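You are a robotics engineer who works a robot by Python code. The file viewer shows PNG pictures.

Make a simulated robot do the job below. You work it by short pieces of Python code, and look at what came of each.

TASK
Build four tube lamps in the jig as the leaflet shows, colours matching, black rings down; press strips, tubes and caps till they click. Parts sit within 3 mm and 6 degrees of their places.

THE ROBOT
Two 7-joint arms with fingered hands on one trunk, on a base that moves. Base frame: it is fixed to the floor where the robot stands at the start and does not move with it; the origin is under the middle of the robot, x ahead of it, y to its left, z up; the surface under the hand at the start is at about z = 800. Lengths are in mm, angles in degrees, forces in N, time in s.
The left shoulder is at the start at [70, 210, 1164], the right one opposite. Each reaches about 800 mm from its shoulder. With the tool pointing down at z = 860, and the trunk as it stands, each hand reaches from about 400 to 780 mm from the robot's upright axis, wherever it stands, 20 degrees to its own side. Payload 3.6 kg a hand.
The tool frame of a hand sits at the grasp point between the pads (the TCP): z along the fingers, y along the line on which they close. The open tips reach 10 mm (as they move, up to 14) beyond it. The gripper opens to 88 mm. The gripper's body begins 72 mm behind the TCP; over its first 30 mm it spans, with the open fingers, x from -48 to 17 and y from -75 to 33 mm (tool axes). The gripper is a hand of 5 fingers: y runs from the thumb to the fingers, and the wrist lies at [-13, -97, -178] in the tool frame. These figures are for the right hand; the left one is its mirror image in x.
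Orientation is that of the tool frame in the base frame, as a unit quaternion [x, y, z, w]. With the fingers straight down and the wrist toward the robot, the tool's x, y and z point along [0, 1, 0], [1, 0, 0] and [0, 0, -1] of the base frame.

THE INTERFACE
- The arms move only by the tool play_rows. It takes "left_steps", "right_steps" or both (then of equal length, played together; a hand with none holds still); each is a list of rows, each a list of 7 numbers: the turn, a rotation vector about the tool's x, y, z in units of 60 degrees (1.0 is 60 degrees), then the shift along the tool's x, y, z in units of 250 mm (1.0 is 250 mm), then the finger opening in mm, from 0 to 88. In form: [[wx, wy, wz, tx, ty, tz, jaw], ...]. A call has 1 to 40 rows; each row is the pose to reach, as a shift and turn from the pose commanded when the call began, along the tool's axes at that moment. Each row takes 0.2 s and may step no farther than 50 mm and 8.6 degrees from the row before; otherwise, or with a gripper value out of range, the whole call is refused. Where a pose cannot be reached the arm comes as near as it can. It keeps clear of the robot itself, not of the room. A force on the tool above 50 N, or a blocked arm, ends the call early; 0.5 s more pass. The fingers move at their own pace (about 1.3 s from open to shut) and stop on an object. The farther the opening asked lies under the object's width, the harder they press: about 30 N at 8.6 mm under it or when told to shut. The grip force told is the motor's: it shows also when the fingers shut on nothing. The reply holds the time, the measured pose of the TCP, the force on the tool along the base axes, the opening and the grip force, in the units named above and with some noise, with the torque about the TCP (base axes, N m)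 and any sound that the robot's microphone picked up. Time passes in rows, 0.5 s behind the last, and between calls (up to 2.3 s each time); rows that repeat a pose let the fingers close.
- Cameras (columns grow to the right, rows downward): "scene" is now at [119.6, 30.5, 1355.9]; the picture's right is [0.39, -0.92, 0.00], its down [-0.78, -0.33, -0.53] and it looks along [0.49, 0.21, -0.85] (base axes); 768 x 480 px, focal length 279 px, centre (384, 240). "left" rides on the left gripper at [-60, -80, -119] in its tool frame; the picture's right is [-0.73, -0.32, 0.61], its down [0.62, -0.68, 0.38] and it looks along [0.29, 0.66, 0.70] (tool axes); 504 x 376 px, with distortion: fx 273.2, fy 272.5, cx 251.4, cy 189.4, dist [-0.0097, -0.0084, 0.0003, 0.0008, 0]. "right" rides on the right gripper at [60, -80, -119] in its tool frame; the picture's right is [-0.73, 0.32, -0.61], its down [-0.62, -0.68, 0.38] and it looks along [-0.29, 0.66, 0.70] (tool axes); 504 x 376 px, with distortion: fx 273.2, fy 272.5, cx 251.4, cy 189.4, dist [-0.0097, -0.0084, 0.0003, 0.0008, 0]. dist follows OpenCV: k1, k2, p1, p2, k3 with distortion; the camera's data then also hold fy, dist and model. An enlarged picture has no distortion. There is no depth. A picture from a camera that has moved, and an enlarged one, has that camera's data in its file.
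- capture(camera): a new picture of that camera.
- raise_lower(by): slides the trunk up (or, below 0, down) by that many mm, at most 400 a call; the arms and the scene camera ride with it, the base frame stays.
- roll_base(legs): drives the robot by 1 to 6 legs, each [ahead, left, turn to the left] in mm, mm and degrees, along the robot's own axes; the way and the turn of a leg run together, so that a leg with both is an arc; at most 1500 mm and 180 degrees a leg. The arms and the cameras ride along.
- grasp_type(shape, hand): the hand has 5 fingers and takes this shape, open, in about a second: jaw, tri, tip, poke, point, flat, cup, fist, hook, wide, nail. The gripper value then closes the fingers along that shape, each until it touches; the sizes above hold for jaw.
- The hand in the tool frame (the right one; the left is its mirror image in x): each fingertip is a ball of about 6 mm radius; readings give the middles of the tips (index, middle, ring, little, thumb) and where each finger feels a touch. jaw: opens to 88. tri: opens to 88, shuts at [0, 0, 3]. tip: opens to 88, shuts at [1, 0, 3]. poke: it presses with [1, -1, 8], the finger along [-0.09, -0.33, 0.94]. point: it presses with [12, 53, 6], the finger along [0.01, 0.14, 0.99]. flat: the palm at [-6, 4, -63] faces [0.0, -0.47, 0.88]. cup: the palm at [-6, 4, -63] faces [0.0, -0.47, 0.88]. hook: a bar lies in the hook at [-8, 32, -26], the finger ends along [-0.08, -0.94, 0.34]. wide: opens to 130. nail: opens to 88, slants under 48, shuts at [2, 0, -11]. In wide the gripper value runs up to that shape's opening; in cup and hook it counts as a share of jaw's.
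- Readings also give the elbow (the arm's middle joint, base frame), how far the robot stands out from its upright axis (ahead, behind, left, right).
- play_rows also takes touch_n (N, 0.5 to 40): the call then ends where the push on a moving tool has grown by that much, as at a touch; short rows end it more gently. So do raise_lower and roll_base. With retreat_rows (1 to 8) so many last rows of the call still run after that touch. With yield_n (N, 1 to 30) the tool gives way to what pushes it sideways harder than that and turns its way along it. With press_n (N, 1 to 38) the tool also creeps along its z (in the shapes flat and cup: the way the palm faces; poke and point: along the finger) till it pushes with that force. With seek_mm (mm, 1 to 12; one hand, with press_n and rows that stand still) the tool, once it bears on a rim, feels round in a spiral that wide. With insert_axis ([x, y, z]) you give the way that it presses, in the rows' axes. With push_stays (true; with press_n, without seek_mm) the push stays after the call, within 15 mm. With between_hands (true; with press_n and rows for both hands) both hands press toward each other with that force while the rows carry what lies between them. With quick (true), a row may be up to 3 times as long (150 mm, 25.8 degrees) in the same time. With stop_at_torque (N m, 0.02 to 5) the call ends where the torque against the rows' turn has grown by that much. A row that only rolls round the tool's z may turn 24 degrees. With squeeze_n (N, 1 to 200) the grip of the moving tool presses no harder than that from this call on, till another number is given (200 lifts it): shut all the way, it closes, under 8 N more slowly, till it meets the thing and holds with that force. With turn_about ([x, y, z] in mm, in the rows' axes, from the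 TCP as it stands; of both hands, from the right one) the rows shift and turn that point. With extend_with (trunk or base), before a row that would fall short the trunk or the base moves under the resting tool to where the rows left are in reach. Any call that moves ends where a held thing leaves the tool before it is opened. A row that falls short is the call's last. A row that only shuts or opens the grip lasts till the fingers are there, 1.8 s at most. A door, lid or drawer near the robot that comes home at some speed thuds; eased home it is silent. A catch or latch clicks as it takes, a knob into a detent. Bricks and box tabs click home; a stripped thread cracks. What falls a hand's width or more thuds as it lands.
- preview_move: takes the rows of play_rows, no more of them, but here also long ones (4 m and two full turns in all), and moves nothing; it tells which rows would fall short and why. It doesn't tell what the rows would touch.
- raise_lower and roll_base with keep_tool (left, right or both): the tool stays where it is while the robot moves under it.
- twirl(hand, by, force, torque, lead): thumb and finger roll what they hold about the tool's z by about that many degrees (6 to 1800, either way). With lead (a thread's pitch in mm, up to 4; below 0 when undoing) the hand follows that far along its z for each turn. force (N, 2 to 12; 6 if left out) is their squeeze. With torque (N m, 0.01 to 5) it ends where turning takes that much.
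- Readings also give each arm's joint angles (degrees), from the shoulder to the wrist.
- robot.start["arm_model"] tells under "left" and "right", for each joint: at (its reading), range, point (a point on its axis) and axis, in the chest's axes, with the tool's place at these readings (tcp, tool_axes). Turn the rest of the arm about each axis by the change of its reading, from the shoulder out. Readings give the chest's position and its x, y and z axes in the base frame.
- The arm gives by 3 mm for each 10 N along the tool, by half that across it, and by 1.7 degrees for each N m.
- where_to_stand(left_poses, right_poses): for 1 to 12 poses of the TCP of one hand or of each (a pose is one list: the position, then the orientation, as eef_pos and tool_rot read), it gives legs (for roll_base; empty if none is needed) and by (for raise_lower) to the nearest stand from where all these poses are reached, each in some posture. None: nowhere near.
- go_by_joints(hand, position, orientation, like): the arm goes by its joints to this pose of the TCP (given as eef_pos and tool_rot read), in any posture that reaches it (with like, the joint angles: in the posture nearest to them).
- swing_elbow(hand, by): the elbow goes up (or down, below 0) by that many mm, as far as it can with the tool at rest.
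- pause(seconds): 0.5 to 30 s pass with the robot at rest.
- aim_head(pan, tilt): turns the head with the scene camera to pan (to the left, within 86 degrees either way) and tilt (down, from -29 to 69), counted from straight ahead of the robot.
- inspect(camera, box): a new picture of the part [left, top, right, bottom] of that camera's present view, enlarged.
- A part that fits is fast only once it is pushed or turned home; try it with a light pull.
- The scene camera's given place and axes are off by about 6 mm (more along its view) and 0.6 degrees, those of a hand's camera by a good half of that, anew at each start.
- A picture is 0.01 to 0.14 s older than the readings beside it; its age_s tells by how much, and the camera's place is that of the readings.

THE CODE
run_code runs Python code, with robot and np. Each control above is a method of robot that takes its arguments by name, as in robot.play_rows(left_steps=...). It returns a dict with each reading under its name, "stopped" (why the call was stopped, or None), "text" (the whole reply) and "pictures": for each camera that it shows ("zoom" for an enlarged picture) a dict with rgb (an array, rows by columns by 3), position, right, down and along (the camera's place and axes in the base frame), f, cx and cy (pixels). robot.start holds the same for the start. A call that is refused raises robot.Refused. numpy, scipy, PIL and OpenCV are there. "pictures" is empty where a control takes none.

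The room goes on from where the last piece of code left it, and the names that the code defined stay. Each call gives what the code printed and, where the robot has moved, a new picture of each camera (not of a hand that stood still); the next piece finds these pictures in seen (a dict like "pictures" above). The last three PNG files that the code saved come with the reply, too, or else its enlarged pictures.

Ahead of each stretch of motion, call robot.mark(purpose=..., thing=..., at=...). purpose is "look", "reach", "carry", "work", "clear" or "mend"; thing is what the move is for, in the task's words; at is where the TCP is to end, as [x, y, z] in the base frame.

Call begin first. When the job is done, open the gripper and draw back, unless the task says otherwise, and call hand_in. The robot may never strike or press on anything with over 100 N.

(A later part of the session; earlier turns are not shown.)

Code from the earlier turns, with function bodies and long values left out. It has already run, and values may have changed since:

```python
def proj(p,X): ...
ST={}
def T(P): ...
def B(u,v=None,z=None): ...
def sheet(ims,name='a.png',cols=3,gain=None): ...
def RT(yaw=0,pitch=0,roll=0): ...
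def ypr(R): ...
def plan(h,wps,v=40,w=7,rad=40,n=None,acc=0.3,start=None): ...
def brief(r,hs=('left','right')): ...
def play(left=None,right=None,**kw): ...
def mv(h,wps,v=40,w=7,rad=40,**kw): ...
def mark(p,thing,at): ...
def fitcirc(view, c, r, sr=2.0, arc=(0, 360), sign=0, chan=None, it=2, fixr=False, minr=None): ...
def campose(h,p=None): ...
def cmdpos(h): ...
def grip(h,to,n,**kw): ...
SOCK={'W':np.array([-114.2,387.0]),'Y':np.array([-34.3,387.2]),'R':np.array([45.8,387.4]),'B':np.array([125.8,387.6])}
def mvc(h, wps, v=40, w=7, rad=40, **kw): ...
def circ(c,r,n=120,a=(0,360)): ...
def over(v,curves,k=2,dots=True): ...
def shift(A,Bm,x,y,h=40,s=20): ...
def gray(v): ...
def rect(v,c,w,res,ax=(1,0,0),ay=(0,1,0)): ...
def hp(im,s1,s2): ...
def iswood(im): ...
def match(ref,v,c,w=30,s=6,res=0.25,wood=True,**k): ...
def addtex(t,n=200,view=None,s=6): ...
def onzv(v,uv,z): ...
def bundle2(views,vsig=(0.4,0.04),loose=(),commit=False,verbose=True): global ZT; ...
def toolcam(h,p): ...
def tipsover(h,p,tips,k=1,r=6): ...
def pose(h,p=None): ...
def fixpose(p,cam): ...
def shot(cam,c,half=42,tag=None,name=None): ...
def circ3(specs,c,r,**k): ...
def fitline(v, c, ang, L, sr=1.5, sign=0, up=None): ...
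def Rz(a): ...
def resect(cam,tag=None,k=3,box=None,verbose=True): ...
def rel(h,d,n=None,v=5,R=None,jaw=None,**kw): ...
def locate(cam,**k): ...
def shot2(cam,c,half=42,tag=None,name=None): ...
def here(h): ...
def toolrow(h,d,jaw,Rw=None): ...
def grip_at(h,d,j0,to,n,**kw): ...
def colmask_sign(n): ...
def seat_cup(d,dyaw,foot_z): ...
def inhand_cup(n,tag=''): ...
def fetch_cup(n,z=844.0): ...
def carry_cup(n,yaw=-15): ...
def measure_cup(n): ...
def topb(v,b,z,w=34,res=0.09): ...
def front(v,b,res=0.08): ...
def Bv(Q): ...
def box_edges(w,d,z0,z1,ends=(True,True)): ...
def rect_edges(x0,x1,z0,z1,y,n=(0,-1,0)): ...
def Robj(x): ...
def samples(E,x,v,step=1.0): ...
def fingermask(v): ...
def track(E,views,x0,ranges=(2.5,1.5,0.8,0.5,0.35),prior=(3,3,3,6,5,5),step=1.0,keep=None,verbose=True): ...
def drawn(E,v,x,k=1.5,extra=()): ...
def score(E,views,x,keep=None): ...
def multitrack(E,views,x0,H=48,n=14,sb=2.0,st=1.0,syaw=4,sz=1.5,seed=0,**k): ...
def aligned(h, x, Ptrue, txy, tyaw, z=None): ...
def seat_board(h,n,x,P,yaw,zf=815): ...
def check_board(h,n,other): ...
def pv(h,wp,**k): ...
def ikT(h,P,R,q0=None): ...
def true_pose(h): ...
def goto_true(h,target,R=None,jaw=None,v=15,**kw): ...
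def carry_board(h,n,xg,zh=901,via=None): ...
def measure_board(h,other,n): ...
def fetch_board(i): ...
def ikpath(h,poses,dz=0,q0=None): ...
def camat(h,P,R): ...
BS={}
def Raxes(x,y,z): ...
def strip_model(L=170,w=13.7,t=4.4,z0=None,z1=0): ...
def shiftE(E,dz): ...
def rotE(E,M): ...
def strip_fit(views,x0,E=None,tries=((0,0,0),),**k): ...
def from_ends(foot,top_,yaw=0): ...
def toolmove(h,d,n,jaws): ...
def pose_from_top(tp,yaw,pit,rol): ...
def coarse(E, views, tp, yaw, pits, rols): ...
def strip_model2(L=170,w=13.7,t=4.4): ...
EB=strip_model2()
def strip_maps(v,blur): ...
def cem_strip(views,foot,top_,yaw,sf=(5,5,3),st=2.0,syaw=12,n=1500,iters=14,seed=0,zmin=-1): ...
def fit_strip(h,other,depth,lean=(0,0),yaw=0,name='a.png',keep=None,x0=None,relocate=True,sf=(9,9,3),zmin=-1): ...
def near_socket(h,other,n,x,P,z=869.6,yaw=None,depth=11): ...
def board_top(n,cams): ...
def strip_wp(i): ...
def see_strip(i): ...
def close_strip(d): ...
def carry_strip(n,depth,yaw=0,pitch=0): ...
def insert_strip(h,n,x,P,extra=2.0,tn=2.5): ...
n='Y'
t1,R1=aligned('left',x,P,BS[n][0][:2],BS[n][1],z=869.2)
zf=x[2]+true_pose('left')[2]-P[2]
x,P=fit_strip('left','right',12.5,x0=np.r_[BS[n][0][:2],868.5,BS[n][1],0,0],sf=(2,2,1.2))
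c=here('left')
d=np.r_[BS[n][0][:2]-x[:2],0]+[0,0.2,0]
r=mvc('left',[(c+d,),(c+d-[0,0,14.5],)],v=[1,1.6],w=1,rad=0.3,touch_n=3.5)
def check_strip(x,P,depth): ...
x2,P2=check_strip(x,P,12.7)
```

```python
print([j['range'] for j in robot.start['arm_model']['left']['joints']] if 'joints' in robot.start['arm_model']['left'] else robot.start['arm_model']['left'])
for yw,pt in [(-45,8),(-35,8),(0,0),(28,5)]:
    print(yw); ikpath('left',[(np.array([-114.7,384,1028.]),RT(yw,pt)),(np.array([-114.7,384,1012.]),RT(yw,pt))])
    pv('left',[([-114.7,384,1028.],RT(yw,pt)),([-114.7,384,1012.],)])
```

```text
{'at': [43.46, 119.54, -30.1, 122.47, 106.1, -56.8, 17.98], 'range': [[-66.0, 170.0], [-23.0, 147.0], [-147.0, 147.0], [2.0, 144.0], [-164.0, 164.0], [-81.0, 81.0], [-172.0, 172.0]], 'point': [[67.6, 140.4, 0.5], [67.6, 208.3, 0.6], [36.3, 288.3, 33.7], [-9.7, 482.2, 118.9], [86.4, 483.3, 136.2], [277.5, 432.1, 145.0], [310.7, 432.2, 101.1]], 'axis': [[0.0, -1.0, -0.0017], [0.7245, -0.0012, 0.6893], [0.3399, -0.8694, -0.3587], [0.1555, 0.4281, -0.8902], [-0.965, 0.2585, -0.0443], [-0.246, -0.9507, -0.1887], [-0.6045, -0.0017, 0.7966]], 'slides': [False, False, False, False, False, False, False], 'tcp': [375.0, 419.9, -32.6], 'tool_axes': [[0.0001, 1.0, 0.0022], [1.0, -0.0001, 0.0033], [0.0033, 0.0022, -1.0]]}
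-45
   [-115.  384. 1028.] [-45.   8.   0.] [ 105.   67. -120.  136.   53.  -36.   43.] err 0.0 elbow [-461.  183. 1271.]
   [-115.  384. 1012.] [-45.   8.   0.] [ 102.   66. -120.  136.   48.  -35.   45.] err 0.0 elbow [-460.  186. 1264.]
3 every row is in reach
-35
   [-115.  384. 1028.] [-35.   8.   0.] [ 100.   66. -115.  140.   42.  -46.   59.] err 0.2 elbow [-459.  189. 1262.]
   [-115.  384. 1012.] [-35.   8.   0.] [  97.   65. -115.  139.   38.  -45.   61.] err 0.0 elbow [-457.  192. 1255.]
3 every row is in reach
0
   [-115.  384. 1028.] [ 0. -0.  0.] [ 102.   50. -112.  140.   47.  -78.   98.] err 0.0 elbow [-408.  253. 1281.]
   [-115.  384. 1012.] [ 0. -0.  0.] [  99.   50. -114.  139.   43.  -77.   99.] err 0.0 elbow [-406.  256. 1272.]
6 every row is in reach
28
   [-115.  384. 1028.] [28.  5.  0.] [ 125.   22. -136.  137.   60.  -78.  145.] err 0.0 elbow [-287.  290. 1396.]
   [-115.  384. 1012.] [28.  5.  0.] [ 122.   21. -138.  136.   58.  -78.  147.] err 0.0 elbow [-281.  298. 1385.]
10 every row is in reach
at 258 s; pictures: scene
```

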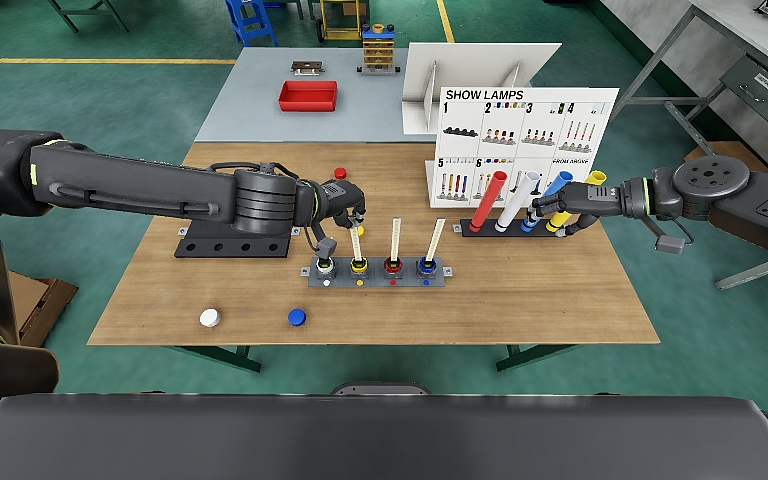

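```python
c=here('left'); mark('clear','LED strip',[c[0],c[1],1056])
play(left=[toolrow('left',[0,0,0],14),toolrow('left',[0,0,0],30),toolrow('left',[0,0,1],30)])
g,wl=strip_wp(1); mark('reach','LED strip',g)
wp=[([c[0],c[1],1062],None,30),([c[0]-150,c[1]+55,1062],RT(-22,4),32)]+wl
rows=plan('left',wp,v=[12,42,42,16,9],w=5,rad=[14,60,20,10],acc=0.2,start=(cmdpos('left'),pose('left')[1])); print(len(rows))
t=robot.preview_move(left_steps=rows)['text']; print(t[:200])
if t.startswith('every'):
    play(left=rows)
    d=see_strip(1)
```

```text
left: uvz [ -33.3  386.9 1013. ] ypr [-38.41, 8.22, -0.29] F [-0.1  0.2  0.2] M [-0.01, -0.01, 0.0] open 32.2 grip 0.0 q [94.0, 48.0, -110.0, 136.0, 35.0, -52.0, 71.0] elbow [-402.8  266.  1253.2]
t 260.0 stopped None chest [  16.9  -32.2 1247. ] {"left joints allow a turn about the tool's z of": [30.0, -100.0]} 
24
every row is in reach
left fingertips at the last pose, as now bent (base frame): [[346.0, 654.0, 959.0], [340.0, 667.0, 959.0], [310.0, 669.0, 1009.0], [305.0, 678.0, 1014.0], [303.0, 643.0, 960.0]]
left: uvz [-469.8  555.   960.3] ypr [-0.25, -0.12, 0.01] F [-0.1  0.   0.4] M [-0.02, -0.0, 0.01] open 24.6 grip 0.0 q [93.0, 67.0, -116.0, 72.0, 96.0, -32.0, 4.0] elbow [-469.9  182.5 1242.2]
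t 266.0 stopped None chest [  15.   -30.2 1246. ] {"left joints allow a turn about the tool's z of": [0.0, 0.0]} 
left true [-468.7  555.   961.1] [-0.24, -0.11, 0.02] n 20 rms 0.47 | reading [-469.7  554.6  959.8] cam [-470.1  556.4  961.7] cmd [-469.1  556.3  961.9]
pose [-468.57, 555.72, 974.0, -0.61, 0.05, 0.1] inliers [(424, 438), (410, 438)]
strip-tcp [ 0.1  0.7 12.9] [[-6.7, 19.5, 3.7], [6.5, 20.2, 2.6], [20.8, -5.7, -46.1], [29.7, -6.6, -52.1], [-0.3, -19.9, 2.6]]
at 266 s; pictures: scene, left, a.png
```

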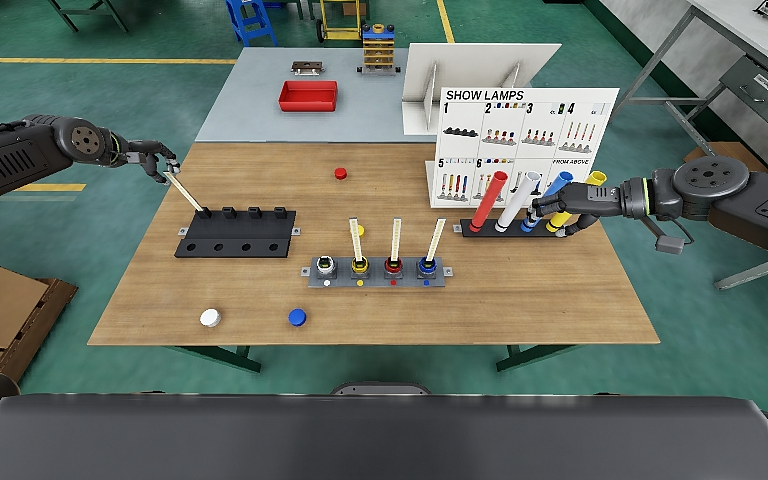

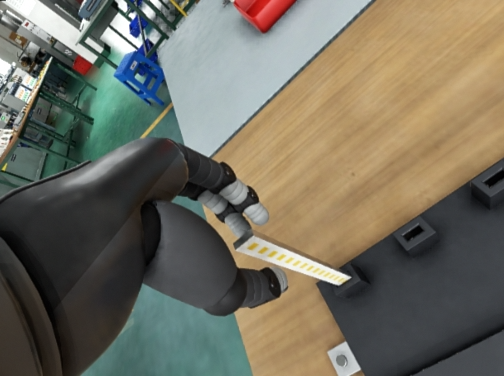

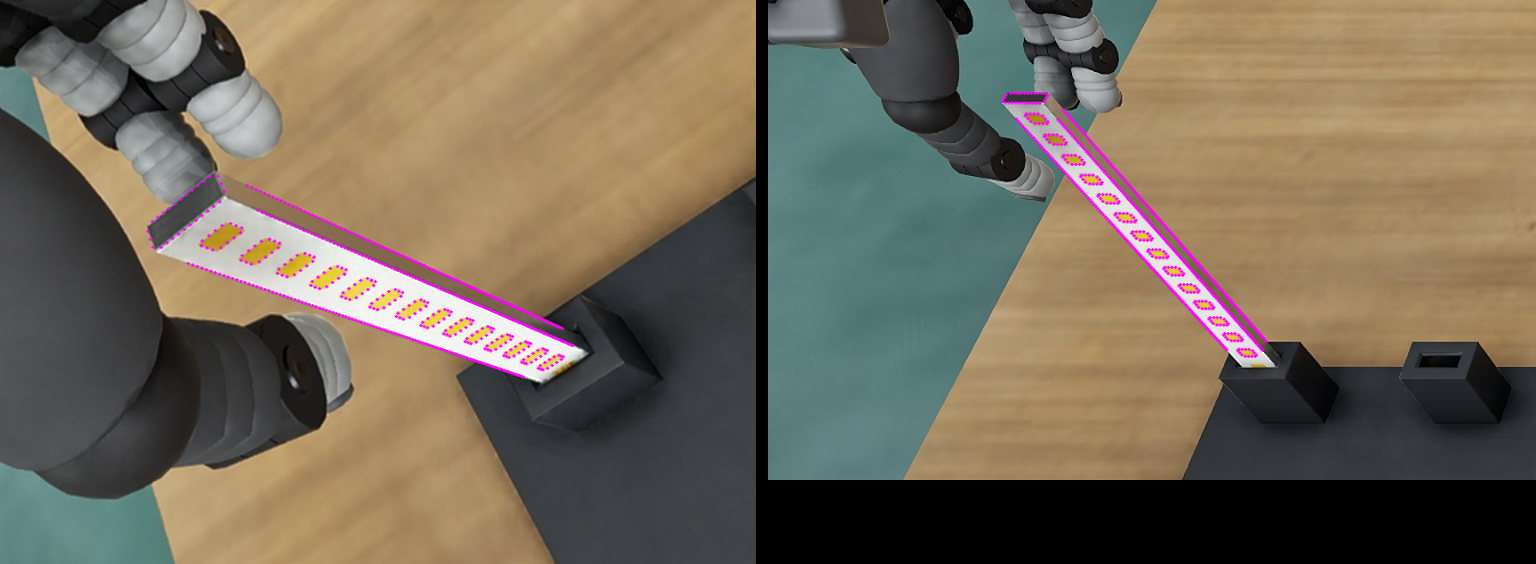

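```python
tp=np.array(ST['left_fingertips']); cx=(tp[0,0]+tp[1,0]+tp[4,0])/3
mvv=[d[0]+cx*0.7,d[1]+0.2,d[2]-13]; print(mvv)
play(left=[toolrow('left',np.array(mvv)*0.6,21),toolrow('left',mvv,17),toolrow('left',mvv,13),toolrow('left',mvv,0)],squeeze_n=8)
print(ST['left_fingertips'])
c=here('left'); n='W'; mark('carry','LED strip',[*BS[n][0][:2],1012])
r=mvc('left',[([c[0],c[1],c[2]+34],),([c[0]+8,c[1]-4,c[2]+62],)],v=[9,14],w=4,rad=10)
print(ST['left_fingertips'],ST['left_touch'])
locate('left'); P=true_pose('left'); tp=P+[0,0,13]
a=shot2('left',tp-[0,0,60],76); s=shot2('scene',tp-[0,0,90],40)
rs=[]
for k,yw in enumerate([-25,0,25]):
    x0=pose_from_top(tp,yw,0,0); rs.append(cem_strip([a,s],x0[:3],tp,x0[3],sf=(9,9,2),seed=k))
rs.sort(key=lambda r:-r[1]); print([(round(s_,2),np.round(y,1).tolist()) for y,s_ in rs]); x=rs[0][0]
x=track(EB,[a,s],x,ranges=(0.8,0.6,0.4,0.35),step=1.2)
sheet([drawn(EB,a,x),drawn(EB,s,x,k=1)],cols=2)
```

```text
[np.float64(6.782944399973123e-05), np.float64(0.9452507692936478), np.float64(-0.12625389537970477)]
left: uvz [-468.5  557.7  961.9] ypr [-0.22, -0.15, 0.03] F [ 0.5 -0.2  0.7] M [0.02, 0.01, 0.0] open 2.1 grip 5.3 q [93.0, 67.0, -116.0, 71.0, 96.0, -32.0, 4.0] elbow [-465.4  186.9 1243.5]
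t 268.7 stopped None chest [  15.   -30.2 1246. ] {'left_mean force': [0.16, -0.12, -0.18], 'left_touch': [[-5.4, 2.7, 4.5], [7.7, 2.2, 3.6], None, None, [0.4, -1.8, 1.8]], 'right_mean force': [0.16, -0.28, -0.06], "left joints allow a turn about the tool's z of": [0.0, 0.0]} 
[[-8.1, 5.8, 3.7], [7.2, 6.5, 3.1], [19.9, -5.8, -50.3], [30.4, -7.4, -55.2], [-0.3, -6.9, 1.3]]
left: uvz [-460.5  554.6 1023.8] ypr [-0.2, -0.13, 0.01] F [ 0.3 -0.3 -0.9] M [-0.01, 0.0, -0.01] open 2.5 grip 6.2 q [101.0, 70.0, -113.0, 77.0, 91.0, -41.0, 8.0] elbow [-474.1  166.4 1259.1]
t 271.1 stopped None chest [  15.   -30.3 1246. ] {'left_touch': [[-4.1, 4.0, 2.2], [6.7, 1.4, 3.2], None, None, [0.3, -1.6, 2.7]], "left joints allow a turn about the tool's z of": [60.0, -100.0]} 
[[-7.1, 5.0, 4.1], [8.0, 6.1, 3.2], [20.9, -4.1, -55.6], [30.6, -5.4, -59.0], [-1.1, -6.3, 2.0]] [[-4.1, 4.0, 2.2], [6.7, 1.4, 3.2], None, None, [0.3, -1.6, 2.7]]
left true [-460.3  552.9 1023.2] [-0.24, -0.13, 0.0] n 21 rms 0.57 | reading [-460.2  554.6 1023.9] cam [-461.3  554.4 1023.6] cmd [-461.   553.6 1024.1]
[(3.9, [-460.0, 544.8, 865.2, 17.2, 0.3, -3.5]), (3.9, [-460.1, 544.8, 865.2, 17.0, 0.3, -3.5]), (3.9, [-460.0, 544.8, 865.2, 17.4, 0.3, -3.4])]
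pose [-460.01, 544.8, 865.24, 17.87, 0.29, -3.47] inliers [(622, 716), (638, 719)]
at 271 s; pictures: scene, left, a.png
```

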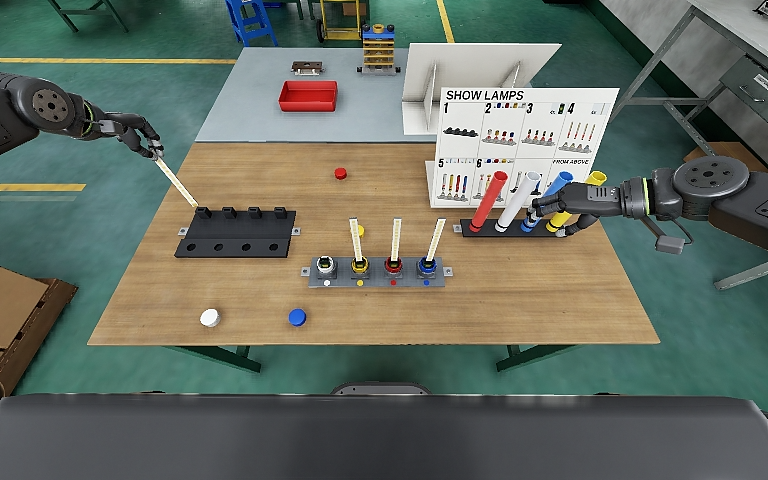

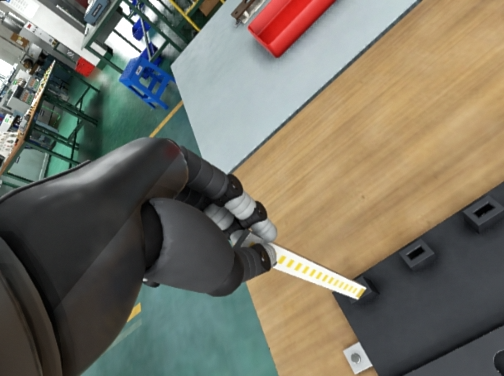

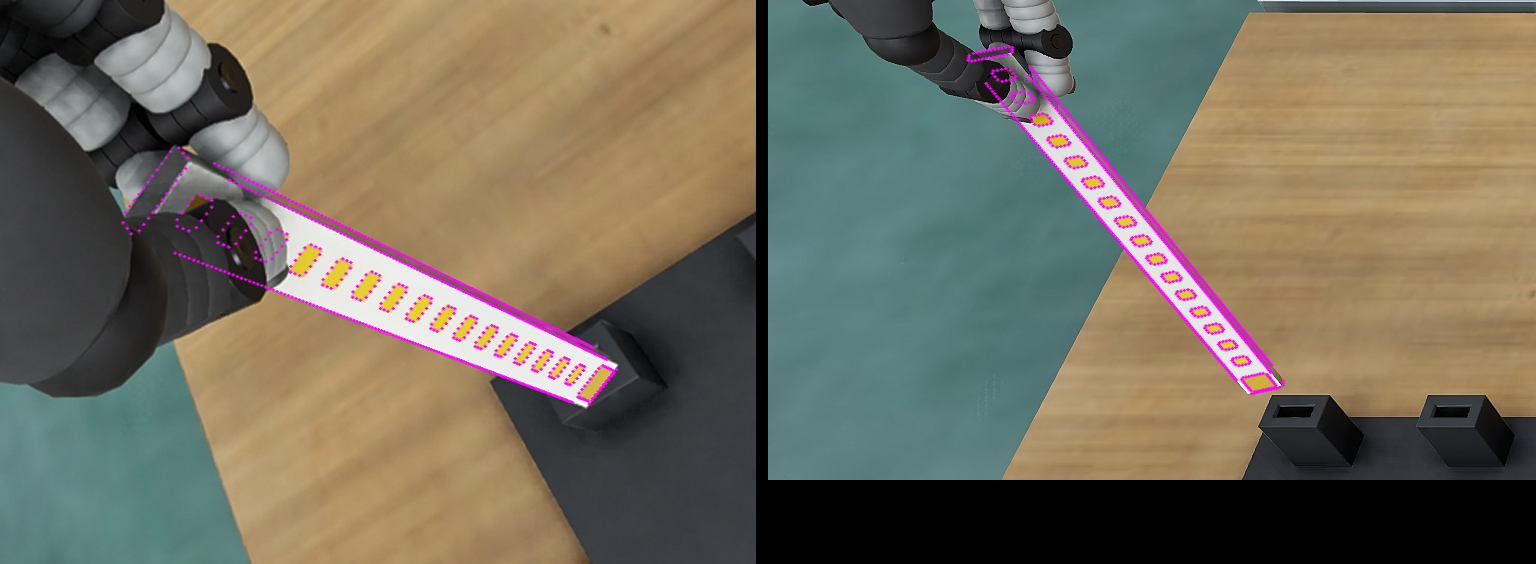

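```python
t1,R1=aligned('left',x,P,BS[n][0][:2],BS[n][1],z=875); print(t1,ypr(R1))
c=here('left')
wp=[([c[0]+40,c[1]-20,t1[2]+14],),([t1[0],t1[1],t1[2]+14],R1),(t1,)]
rows=plan('left',wp,v=[18,24,7],w=3.5,rad=[30,12],acc=0.15,start=(cmdpos('left'),pose('left')[1])); print(len(rows))
t=robot.preview_move(left_steps=rows)['text']; print(t[:200])
if t.startswith('every'):
    r=play(left=rows); print(ST['left_fingertips'])
    x,P=fit_strip('left','right',12,x0=np.r_[BS[n][0][:2],875,3,0,0],sf=(8,8,2))
    print(x,P, x[:3]-BS[n][0])
```

```text
[-113.4  386.6 1033.8] [-14.9   3.3   0.8]
24
every row is in reach
left fingertips at the last pose, as now bent (base frame): [[317.0, 252.0, 1031.0], [315.0, 267.0, 1031.0], [300.0, 277.0, 1089.0], [297.0, 287.0, 1093.0], [305.0, 256.0, 1032.0
left: uvz [-112.4  389.2 1034.1] ypr [-14.59, 3.42, 0.84] F [-0.4 -0.6 -0.4] M [-0.0, -0.01, 0.0] open 1.4 grip 6.0 q [103.0, 55.0, -114.0, 141.0, 42.0, -68.0, 84.0] elbow [-425.8  235.3 1275.8]
t 276.8 stopped None chest [  16.5  -32.3 1246.9] {'left_touch': [[-4.8, 1.5, 2.6], [6.2, 1.8, 2.9], None, None, [2.3, -1.4, 2.4]], "left joints allow a turn about the tool's z of": [220.0, -110.0]} 
[[-6.9, 4.2, 3.3], [8.0, 6.1, 3.2], [20.9, -4.1, -55.6], [30.6, -5.4, -59.0], [0.2, -4.6, 2.1]]
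left true [-112.6  388.7 1034.1] [-14.57, 3.42, 0.82] n 64 rms 0.67 | reading [-112.8  389.6 1034.1] cam [-111.1  388.2 1034.1] cmd [-113.   387.6 1033.9]
[(3.27, [-114.7, 385.3, 875.1, 8.9, 0.1, -2.2]), (3.27, [-114.6, 385.2, 875.3, 9.6, 0.1, -2.2]), (3.26, [-114.9, 385.5, 874.8, 11.6, 0.1, -2.2])]
pose [-114.66, 385.17, 875.25, 11.89, 0.08, -2.25] inliers [(477, 575), (462, 705), (423, 575), (228, 575), (202, 705), (268, 575)]
top in tool [  4.1   2.8 -10.8]
[-114.7  385.2  875.2   11.9    0.1   -2.3] [-112.6  388.7 1034.1] [ 0.1 -1.5  7.9]
at 277 s; pictures: scene, left, a.png
```

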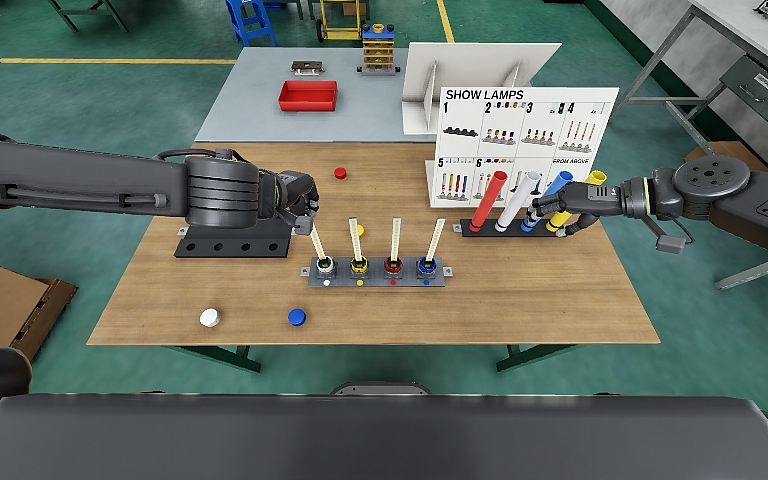

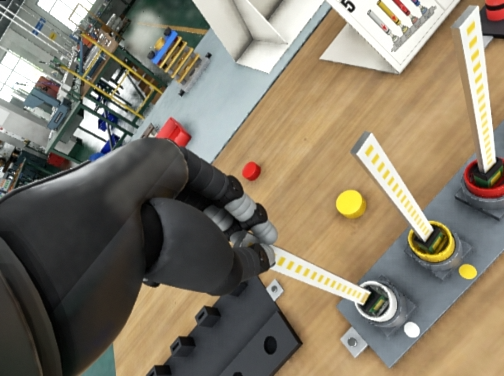

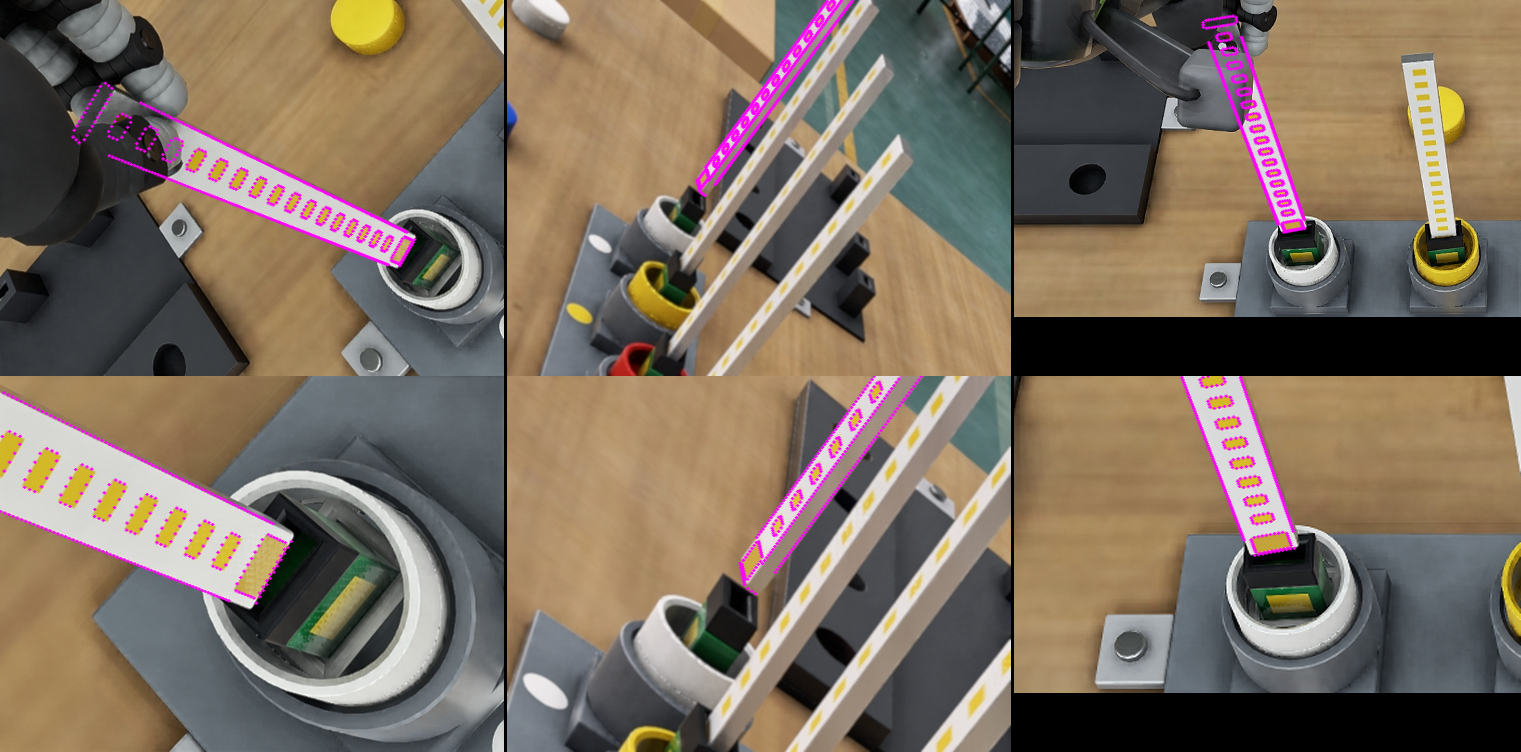

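```python
t1,R1=aligned('left',x,P,BS[n][0][:2],BS[n][1],z=869.2); print(t1,ypr(R1))
if pv('left',[(t1,R1),(t1-[0,0,14],)]):
    mv('left',[(t1,R1)],v=2.2,w=2)
    x,P=fit_strip('left','right',11,x0=np.r_[BS[n][0][:2],870,BS[n][1],0,0],sf=(3,3,1.5))
    print(x,P, x[:3]-BS[n][0],ST['left_fingertips'])
```

```text
[-111.8  384.1 1028. ] [-23.4   5.5   1.8]
3 every row is in reach
left: uvz [-112.   382.9 1028.5] ypr [-23.23, 5.44, 1.96] F [-0.5 -0.3  0.8] M [0.01, -0.01, -0.01] open 1.4 grip 5.7 q [102.0, 58.0, -115.0, 142.0, 38.0, -62.0, 77.0] elbow [-439.5  219.6 1272.2]
t 278.8 stopped None chest [  16.3  -32.4 1246.9] {'left_touch': [[-4.5, 1.6, 1.5], [5.4, 1.9, 3.1], None, None, [2.0, -0.5, 2.3]], "left joints allow a turn about the tool's z of": [40.0, -110.0]} 
left true [-112.1  382.7 1028.5] [-23.26, 5.41, 1.85] n 57 rms 0.62 | reading [-112.3  382.5 1029. ] cam [-111.1  384.  1027.2] cmd [-112.8  382.6 1028. ]
[(3.67, [-115.0, 385.4, 870.0, 0.0, 0.2, -0.0]), (3.67, [-115.1, 385.4, 870.0, 0.0, 0.2, -0.0]), (3.67, [-115.1, 385.4, 870.0, 0.1, 0.2, -0.0])]
pose [-115.23, 385.6, 869.43, 3.36, 0.17, -0.07] inliers [(483, 575), (384, 705), (637, 719), (192, 575), (212, 705), (348, 719)]
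top in tool [  4.    2.8 -10.6]
[-115.2  385.6  869.4    3.4    0.2   -0.1] [-112.1  382.7 1028.5] [-0.5 -1.1  2.1] [[-6.9, 4.2, 3.3], [8.0, 6.1, 3.2], [20.9, -4.1, -55.6], [30.6, -5.4, -59.0], [0.2, -4.6, 2.1]]
at 279 s; pictures: scene, left, a.png
```

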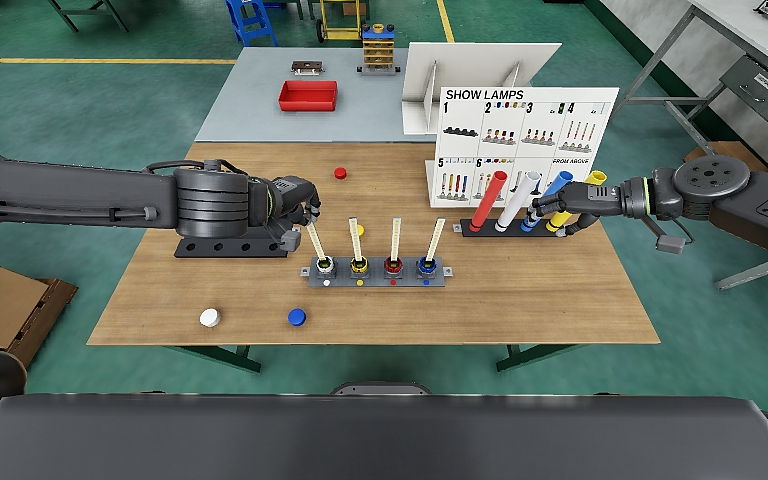

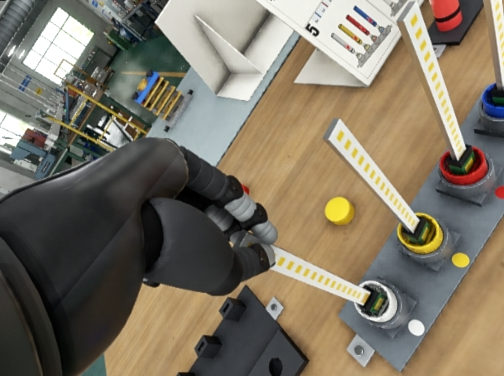

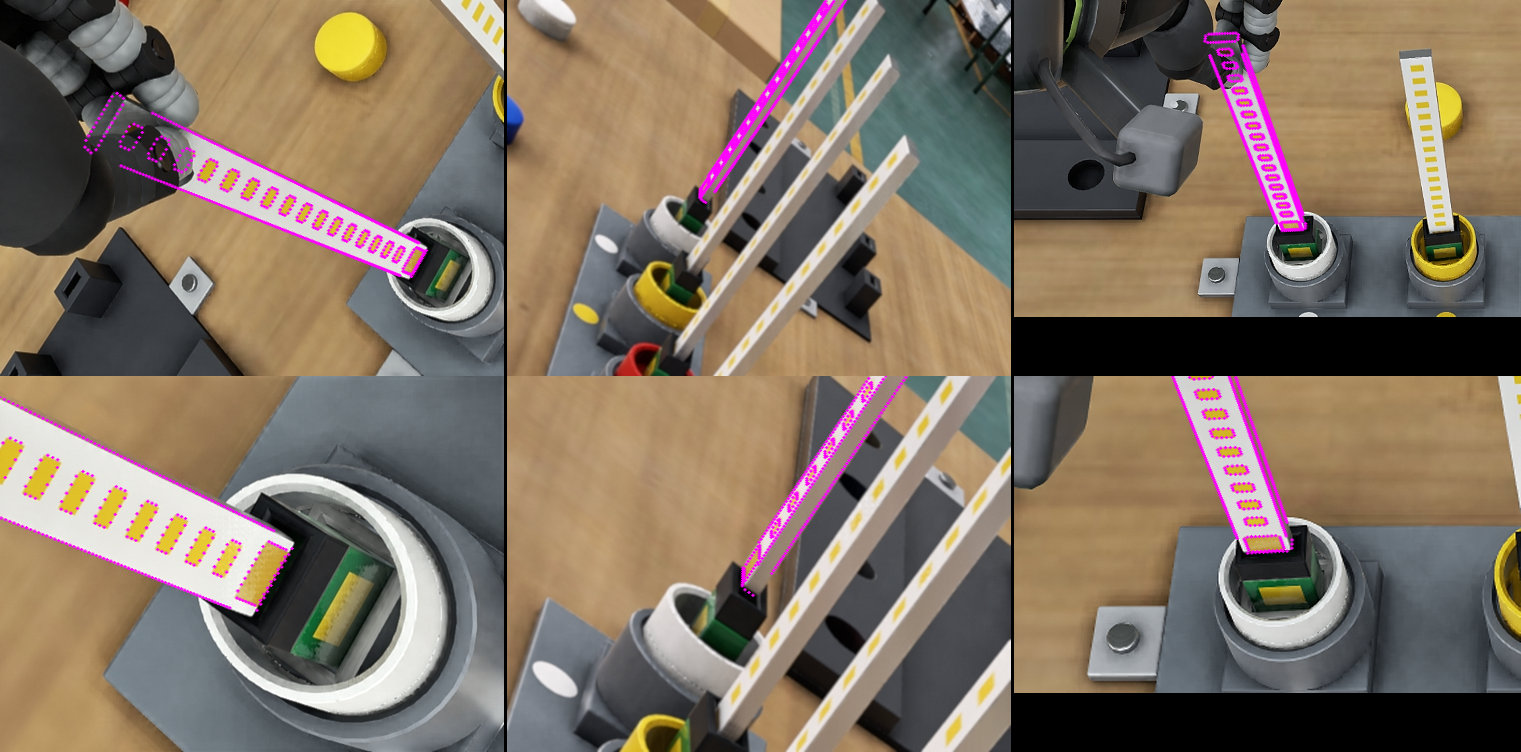

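```python
c=here('left'); d=np.r_[BS[n][0][:2]-x[:2],0]+[0,0.2,0]
mark('work','LED strip',c+d-[0,0,12])
r=mvc('left',[(c+d-[0,0,0.5],),(c+d-[0,0,15.5],)],v=[1,1.6],w=1,rad=0.3,touch_n=3.5)
print(r.get('heard'),ST['left_fingertips'])
x2,P2=check_strip(x,P,10.7)
```

```text
left: uvz [-112.9  383.4 1016. ] ypr [-23.26, 5.44, 1.89] F [0.1 0.5 1.4] M [0.0, -0.02, 0.0] open 0.8 grip 7.8 q [101.0, 58.0, -117.0, 142.0, 36.0, -61.0, 78.0] elbow [-440.8  223.  1269.8]
t 282.1 stopped stopped in row 14 (left hand): the force on the tool changed by as much as was asked; the commanded pose now lies on the row's line, as far along as the tool got chest [  14.9  -32.3 1245.5] {'left_touch': [[-3.7, 1.1, 3.2], [5.9, 3.7, 2.9], None, None, [2.4, -0.5, 1.6]], "left joints allow a turn about the tool's z of": [40.0, -100.0], 'heard': 'snap', 'stopped in row 14 (left hand)': "the force on the tool changed by as much as was asked; the commanded pose now lies on the row's line, as far along as the tool got"} 
snap [[-6.9, 4.2, 3.3], [8.0, 6.1, 3.2], [20.9, -4.1, -55.6], [30.6, -5.4, -59.0], [0.2, -4.6, 2.1]]
left true [-112.5  383.1 1015.7] [-23.24, 5.42, 1.83] n 61 rms 0.74 | reading [-112.7  383.3 1015.9] cam [-113.5  383.7 1016.1] cmd [-112.2  383.8 1015. ]
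856.6371374401033
[(3.71, [-114.8, 386.5, 857.2, 1.4, -0.1, -0.0]), (3.71, [-114.8, 386.5, 857.3, 1.4, -0.1, 0.0]), (3.71, [-114.8, 386.5, 857.3, 1.3, -0.1, 0.0])]
pose [-114.85, 386.49, 857.0, 4.1, -0.12, -0.1] inliers [(440, 524), (378, 660), (572, 660), (168, 524), (168, 660), (314, 660)]
top in tool [  4.2   3.3 -10.9]
[-114.8  386.5  857.     4.1   -0.1   -0.1] [-112.5  383.1 1015.7] [ -0.1  -0.2 -10.4]
at 282 s; pictures: scene, left, a.png
```

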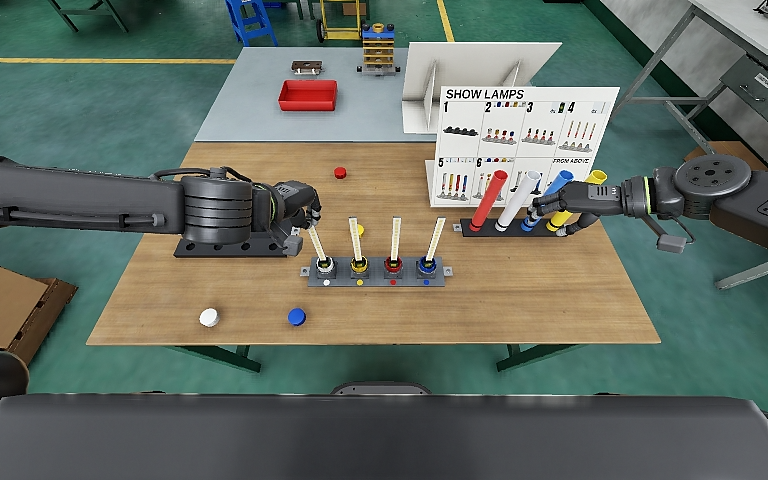

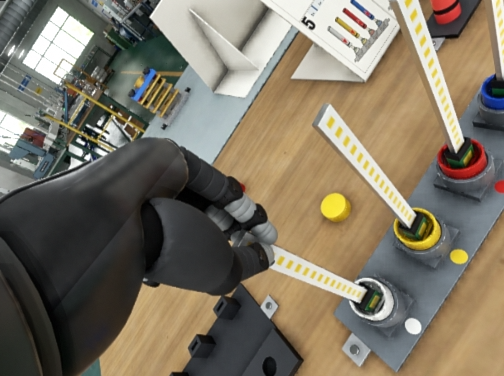

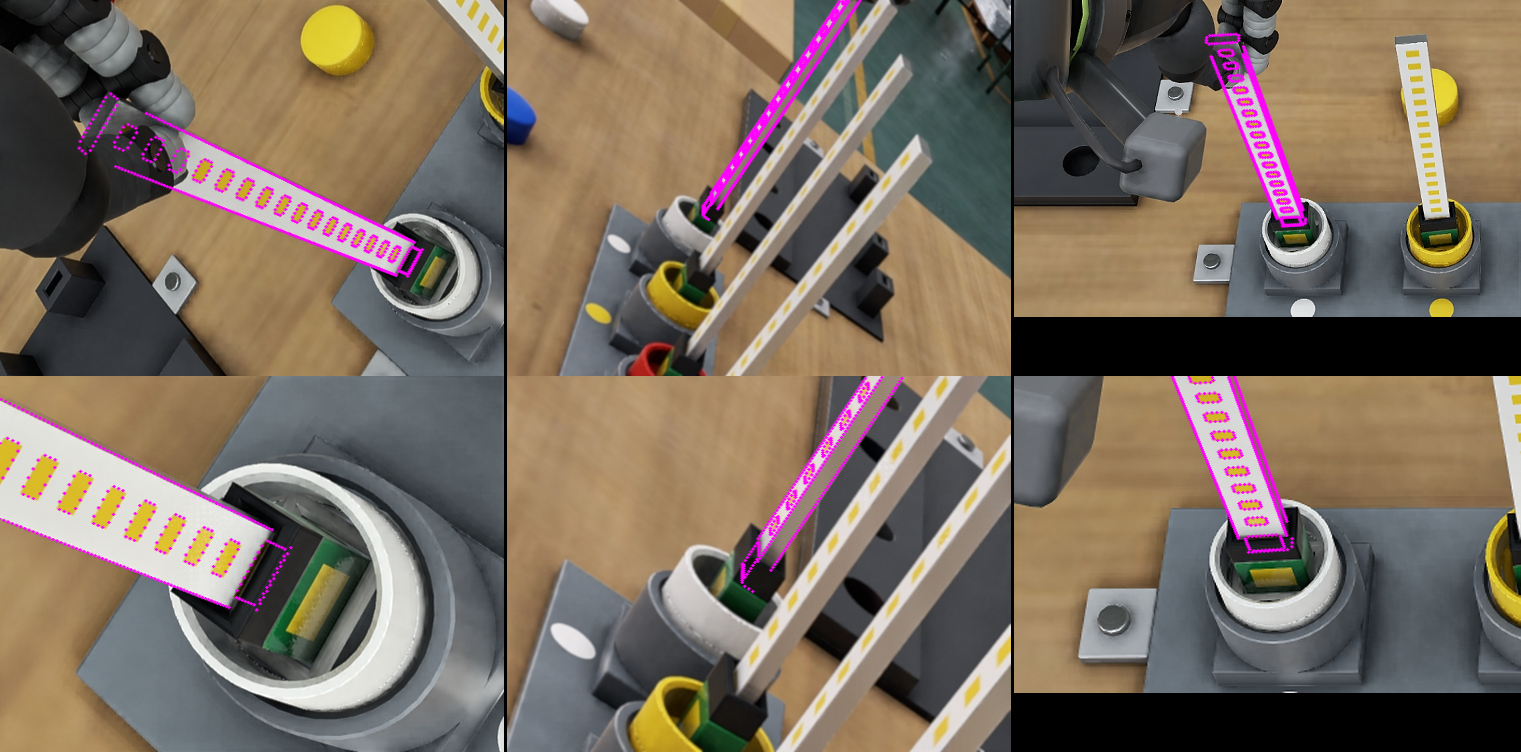

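```python
print([r for r in robot.start['arm_model']['right']['range']], ST['right_joint angles'])
TU={'R':(269.7,515.9),'W':(339.8,515.9),'B':(409.8,515.9),'Y':(479.9,515.9)}
for dz in (0,100):
  for nn,y0,y1 in (('B',25,45),('W',25,45)):
    print('dz',dz,nn); s=SOCK[nn][:2]; t=TU[nn]
    ikpath('right',[(np.r_[t,1040],RT(y0)),(np.r_[t,990],RT(y0)),(np.r_[t,1100],RT(y0)),(np.r_[t[0]-100,440,1215],RT((y0+y1)/2)),(np.r_[s,1215],RT(y1)),(np.r_[s,1100],RT(y1)),(np.r_[s,1015],RT(y1))],dz=dz)
```

```text
[[-66.0, 170.0], [-23.0, 147.0], [-147.0, 147.0], [2.0, 144.0], [-164.0, 164.0], [-81.0, 81.0], [-172.0, 172.0]] [114.9, 85.8, -134.5, 106.6, 140.9, -45.2, -79.4]
dz 0 B
   [ 410.  516. 1040.] [25. -0.  0.] [ 125.   67. -142.   90.  115.  -35.  -18.] err 0.0 elbow [ 504.  157. 1305.]
   [410. 516. 990.] [25. -0.  0.] [ 117.   65. -142.   88.  116.  -28.  -21.] err 0.0 elbow [ 500.  170. 1289.]
   [ 410.  516. 1100.] [25. -0.  0.] [ 133.   67. -141.   90.  115.  -44.  -16.] err 0.1 elbow [ 504.  147. 1321.]
   [ 310.  440. 1215.] [35. -0.  0.] [ 153.   69. -137.  109.  114.  -59.   -3.] err 0.0 elbow [ 507.  110. 1350.]
   [ 125.  386. 1215.] [45. -0.  0.] [ 150.   47. -130.  125.  114.  -44.   21.] err 0.0 elbow [ 439.  159. 1431.]
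   [ 125.  386. 1100.] [45. -0.  0.] [ 141.   43. -142.  132.   84.  -27.   42.] err 0.0 elbow [ 426.  197. 1415.]
   [ 125.  386. 1015.] [45. -0.  0.] [ 123.   45. -140.  131.   53.  -29.   60.] err 0.1 elbow [ 432.  238. 1352.]
dz 0 W
   [ 340.  516. 1040.] [25. -0.  0.] [ 126.   61. -144.   99.  103.  -30.    3.] err 0.0 elbow [ 488.  178. 1323.]
   [340. 516. 990.] [25. -0.  0.] [ 119.   59. -144.   97.   99.  -24.    5.] err 0.0 elbow [ 485.  192. 1306.]
   [ 340.  516. 1100.] [25. -0.  0.] [ 132.   62. -140.   99.  106.  -40.    1.] err 0.2 elbow [ 492.  164. 1335.]
   [ 240.  440. 1215.] [35. -0.  0.] [ 149.   60. -133.  114.  112.  -53.   10.] err 0.0 elbow [ 485.  137. 1380.]
   [-115.  387. 1215.] [45. -0.  0.] [ 142.    4. -116.  102.  113.  -38.   47.] err 0.0 elbow [ 226.  234. 1479.]
   [-115.  387. 1100.] [45. -0.  0.] [ 141.   -8. -131.  109.   89.  -18.   75.] err 0.1 elbow [ 167.  238. 1468.]
   [-115.  387. 1015.] [45. -0.  0.] [ 126.   -9. -132.  108.   57.  -26.   99.] err 0.1 elbow [ 162.  289. 1404.]
dz 100 B
   [ 410.  516. 1040.] [25. -0.  0.] [ 110.   62. -144.   85.  125.  -20.  -29.] err 0.0 elbow [ 492.  189. 1377.]
   [410. 516. 990.] [25. -0.  0.] [  97.   60. -137.   80.  130.  -16.  -35.] err 0.1 elbow [ 486.  202. 1345.]
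   [ 410.  516. 1100.] [25. -0.  0.] [ 120.   65. -144.   89.  118.  -29.  -21.] err 0.1 elbow [ 500.  168. 1396.]
   [ 310.  440. 1215.] [35. -0.  0.] [ 143.   73. -142.  115.  102.  -47.   -1.] err 0.0 elbow [ 517.  113. 1416.]
   [ 125.  386. 1215.] [45. -0.  0.] [ 139.   47. -135.  132.   87.  -34.   37.] err 0.0 elbow [ 441.  194. 1498.]
   [ 125.  386. 1100.] [45. -0.  0.] [ 117.   47. -136.  131.   51.  -32.   59.] err 0.2 elbow [ 439.  242. 1428.]
   [ 125.  386. 1015.] [45. -0.  0.] [  98.   46. -132.  124.   32.  -33.   66.] err 0.1 elbow [ 435.  261. 1357.]
dz 100 W
   [ 340.  516. 1040.] [25. -0.  0.] [ 111.   57. -144.   94.   95.  -17.    7.] err 0.1 elbow [ 477.  210. 1387.]
   [340. 516. 990.] [25. -0.  0.] [ 102.   53. -144.   89.   93.  -10.   10.] err 0.0 elbow [ 465.  229. 1364.]
   [ 340.  516. 1100.] [25. -0.  0.] [ 119.   61. -142.   98.   98.  -26.    5.] err 0.2 elbow [ 488.  188. 1405.]
   [ 240.  440. 1215.] [35. -0.  0.] [ 140.   63. -140.  121.   96.  -41.   17.] err 0.0 elbow [ 493.  150. 1451.]
   [-115.  387. 1215.] [45. -0.  0.] [ 128.    3. -116.  108.   83.  -38.   69.] err 0.0 elbow [ 222.  285. 1523.]
   [-115.  387. 1100.] [45. -0.  0.] [ 113.   -1. -124.  107.   56.  -37.   87.] err 0.2 elbow [ 199.  321. 1451.]
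   [-115.  387. 1015.] [45. -0.  0.] [ 100.   -3. -128.  101.   41.  -39.   93.] err 0.1 elbow [ 189.  337. 1378.]
at 282 s; pictures: none, as the robot has not moved
```

```python
for Pq,R in [((-325,390,1000),RT(-68,15)),((-300,390,1010),RT(-68,22)),((-290,400,1020),RT(-60,22)),((-290,380,1020),RT(-60,25))]:
    cam=camat('left',np.array(Pq,float),R); print(Pq,np.round(ypr(R)),'cam',T(cam['position']))
    for nn in 'WYRB':
        s=SOCK[nn][:2]; print('  ',nn,[np.round(proj(cam,B(np.r_[s,z]))[0]).tolist() for z in (840,1030,1060)])
for y1 in (60,75):
  for nn in 'BW':
    print(y1,nn); s=SOCK[nn][:2]; t=TU[nn]
    ikpath('right',[(np.r_[t,1040],RT(35)),(np.r_[t,990],RT(35)),(np.r_[t,1100],RT(35)),(np.r_[s,1215],RT(y1)),(np.r_[s,1130],RT(y1)),(np.r_[s,1050],RT(y1)),(np.r_[s,1015],RT(y1))])
```

```text
(-325, 390, 1000) [-68.  15.  -0.] cam [-402.7  293.9 1094.2]
   W [[355.0, 157.0], [263.0, 42.0], [243.0, 17.0]]
   Y [[349.0, 122.0], [270.0, 16.0], [253.0, -7.0]]
   R [[344.0, 95.0], [275.0, -4.0], [261.0, -23.0]]
   B [[340.0, 73.0], [279.0, -18.0], [266.0, -36.0]]
(-300, 390, 1010) [-68.  22.   0.] cam [-387.6  289.9 1090.4]
   W [[376.0, 192.0], [281.0, 77.0], [261.0, 53.0]]
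   Y [[370.0, 155.0], [289.0, 51.0], [273.0, 30.0]]
   R [[365.0, 127.0], [295.0, 32.0], [282.0, 14.0]]
   B [[362.0, 104.0], [300.0, 19.0], [288.0, 2.0]]
(-290, 400, 1020) [-60.  22.   0.] cam [-362.8  288.7 1100.4]
   W [[410.0, 194.0], [315.0, 67.0], [294.0, 40.0]]
   Y [[407.0, 150.0], [327.0, 34.0], [310.0, 10.0]]
   R [[404.0, 117.0], [335.0, 10.0], [321.0, -11.0]]
   B [[402.0, 90.0], [341.0, -8.0], [329.0, -27.0]]
(-290, 380, 1020) [-60.  25.   0.] cam [-366.3  266.6 1094. ]
   W [[400.0, 207.0], [303.0, 86.0], [283.0, 62.0]]
   Y [[399.0, 164.0], [318.0, 54.0], [301.0, 32.0]]
   R [[399.0, 131.0], [328.0, 31.0], [315.0, 12.0]]
   B [[398.0, 105.0], [336.0, 13.0], [324.0, -4.0]]
60 B
   [ 410.  516. 1040.] [35. -0.  0.] [ 122.   66. -139.   85.  127.  -40.  -37.] err 0.0 elbow [ 501.  164. 1300.]
   [410. 516. 990.] [35. -0.  0.] [ 113.   65. -138.   83.  130.  -34.  -42.] err 0.0 elbow [ 499.  176. 1283.]
   [ 410.  516. 1100.] [35. -0.  0.] [ 130.   66. -139.   85.  126.  -48.  -34.] err 0.1 elbow [ 501.  155. 1319.]
   [ 125.  386. 1215.] [60. -0.  0.] [ 147.   49. -128.  120.  127.  -45.   -5.] err 0.0 elbow [ 444.  168. 1418.]
   [ 125.  386. 1130.] [60. -0.  0.] [ 141.   47. -137.  126.  114.  -31.    0.] err 0.2 elbow [ 441.  189. 1405.]
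   [ 125.  386. 1050.] [60. -0.  0.] [ 132.   43. -144.  128.   93.  -19.   14.] err 0.3 elbow [ 427.  222. 1385.]
   [ 125.  386. 1015.] [60. -0.  0.] [ 125.   43. -144.  127.   78.  -18.   25.] err 0.1 elbow [ 426.  238. 1362.]
60 W
   [ 340.  516. 1040.] [35. -0.  0.] [ 125.   60. -144.   95.  120.  -32.  -21.] err 0.0 elbow [ 486.  182. 1322.]
   [340. 516. 990.] [35. -0.  0.] [ 117.   59. -143.   93.  120.  -25.  -24.] err 0.0 elbow [ 483.  196. 1303.]
   [ 340.  516. 1100.] [35. -0.  0.] [ 133.   60. -143.   95.  121.  -40.  -20.] err 0.1 elbow [ 487.  170. 1341.]
   [-115.  387. 1215.] [60. -0.  0.] [ 140.    6. -117.  100.  127.  -34.   19.] err 0.0 elbow [ 236.  241. 1473.]
   [-115.  387. 1130.] [60. -0.  0.] [ 139.   -1. -128.  105.  120.  -18.   28.] err 0.2 elbow [ 202.  249. 1464.]
   [-115.  387. 1050.] [60. -0.  0.] [ 140.  -17. -143.  107.  118.    3.   37.] err 0.3 elbow [ 126.  237. 1453.]
   [-115.  387. 1015.] [60. -0.  0.] [ 134.  -17. -144.  106.  161.    6.   -8.] err 1.4 elbow [ 122.  257. 1429.]
75 B
   [ 410.  516. 1040.] [35. -0.  0.] [ 122.   66. -139.   85.  127.  -40.  -37.] err 0.0 elbow [ 501.  164. 1300.]
   [410. 516. 990.] [35. -0.  0.] [ 113.   65. -138.   83.  130.  -34.  -42.] err 0.0 elbow [ 499.  176. 1283.]
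   [ 410.  516. 1100.] [35. -0.  0.] [ 130.   66. -139.   85.  126.  -48.  -34.] err 0.1 elbow [ 501.  155. 1319.]
   [ 125.  386. 1215.] [75. -0.  0.] [ 140.   49. -123.  115.  137.  -51.  -27.] err 0.0 elbow [ 445.  185. 1403.]
   [ 125.  386. 1130.] [75. -0.  0.] [ 133.   49. -130.  121.  128.  -39.  -26.] err 0.1 elbow [ 448.  202. 1380.]
   [ 125.  386. 1050.] [75. -0.  0.] [ 126.   47. -137.  122.  119.  -27.  -26.] err 0.1 elbow [ 439.  227. 1358.]
   [ 125.  386. 1015.] [75. -0.  0.] [ 122.   45. -140.  121.  115.  -22.  -25.] err 0.0 elbow [ 432.  240. 1347.]
75 W
   [ 340.  516. 1040.] [35. -0.  0.] [ 125.   60. -144.   95.  120.  -32.  -21.] err 0.0 elbow [ 486.  182. 1322.]
   [340. 516. 990.] [35. -0.  0.] [ 117.   59. -143.   93.  120.  -25.  -24.] err 0.0 elbow [ 483.  196. 1303.]
   [ 340.  516. 1100.] [35. -0.  0.] [ 133.   60. -143.   95.  121.  -40.  -20.] err 0.1 elbow [ 487.  170. 1341.]
   [-115.  387. 1215.] [75. -0.  0.] [ 132.    9. -112.   96.  133.  -39.   -3.] err 0.0 elbow [ 251.  268. 1444.]
   [-115.  387. 1130.] [75. -0.  0.] [ 128.    6. -120.  101.  127.  -26.    1.] err 0.1 elbow [ 235.  284. 1425.]
   [-115.  387. 1050.] [75. -0.  0.] [ 125.   -1. -130.  103.  121.  -13.    5.] err 0.1 elbow [ 203.  296. 1404.]
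   [-115.  387. 1015.] [75. -0.  0.] [ 123.   -5. -136.  102.  120.   -6.    7.] err 0.0 elbow [ 182.  300. 1393.]
at 282 s; pictures: none, as the robot has not moved
```

```python
locate('right'); locate('left')
vs=[shot2('scene',[305,516,830],22),shot2('scene',[305,516,1000],22),shot2('left',[270,516,830],20),shot2('right',[270,516,830],40)]
sheet([v['rgb'] for v in vs],'b.png',cols=2)
```

```text
right true [329.7 389.9 999.2] [68.01, 14.91, 0.06] n 119 rms 0.88 | reading [329.2 389.2 999.4] cam [328.5 389.4 999.2] cmd [329.2 389.8 999.1]
left true [-112.5  383.1 1015.7] [-23.24, 5.41, 1.82] n 62 rms 0.6 | reading [-112.7  383.3 1015.9] cam [-113.5  383.7 1016.1] cmd [-112.2  383.8 1015. ]
at 282 s; pictures: scene, b.png
```

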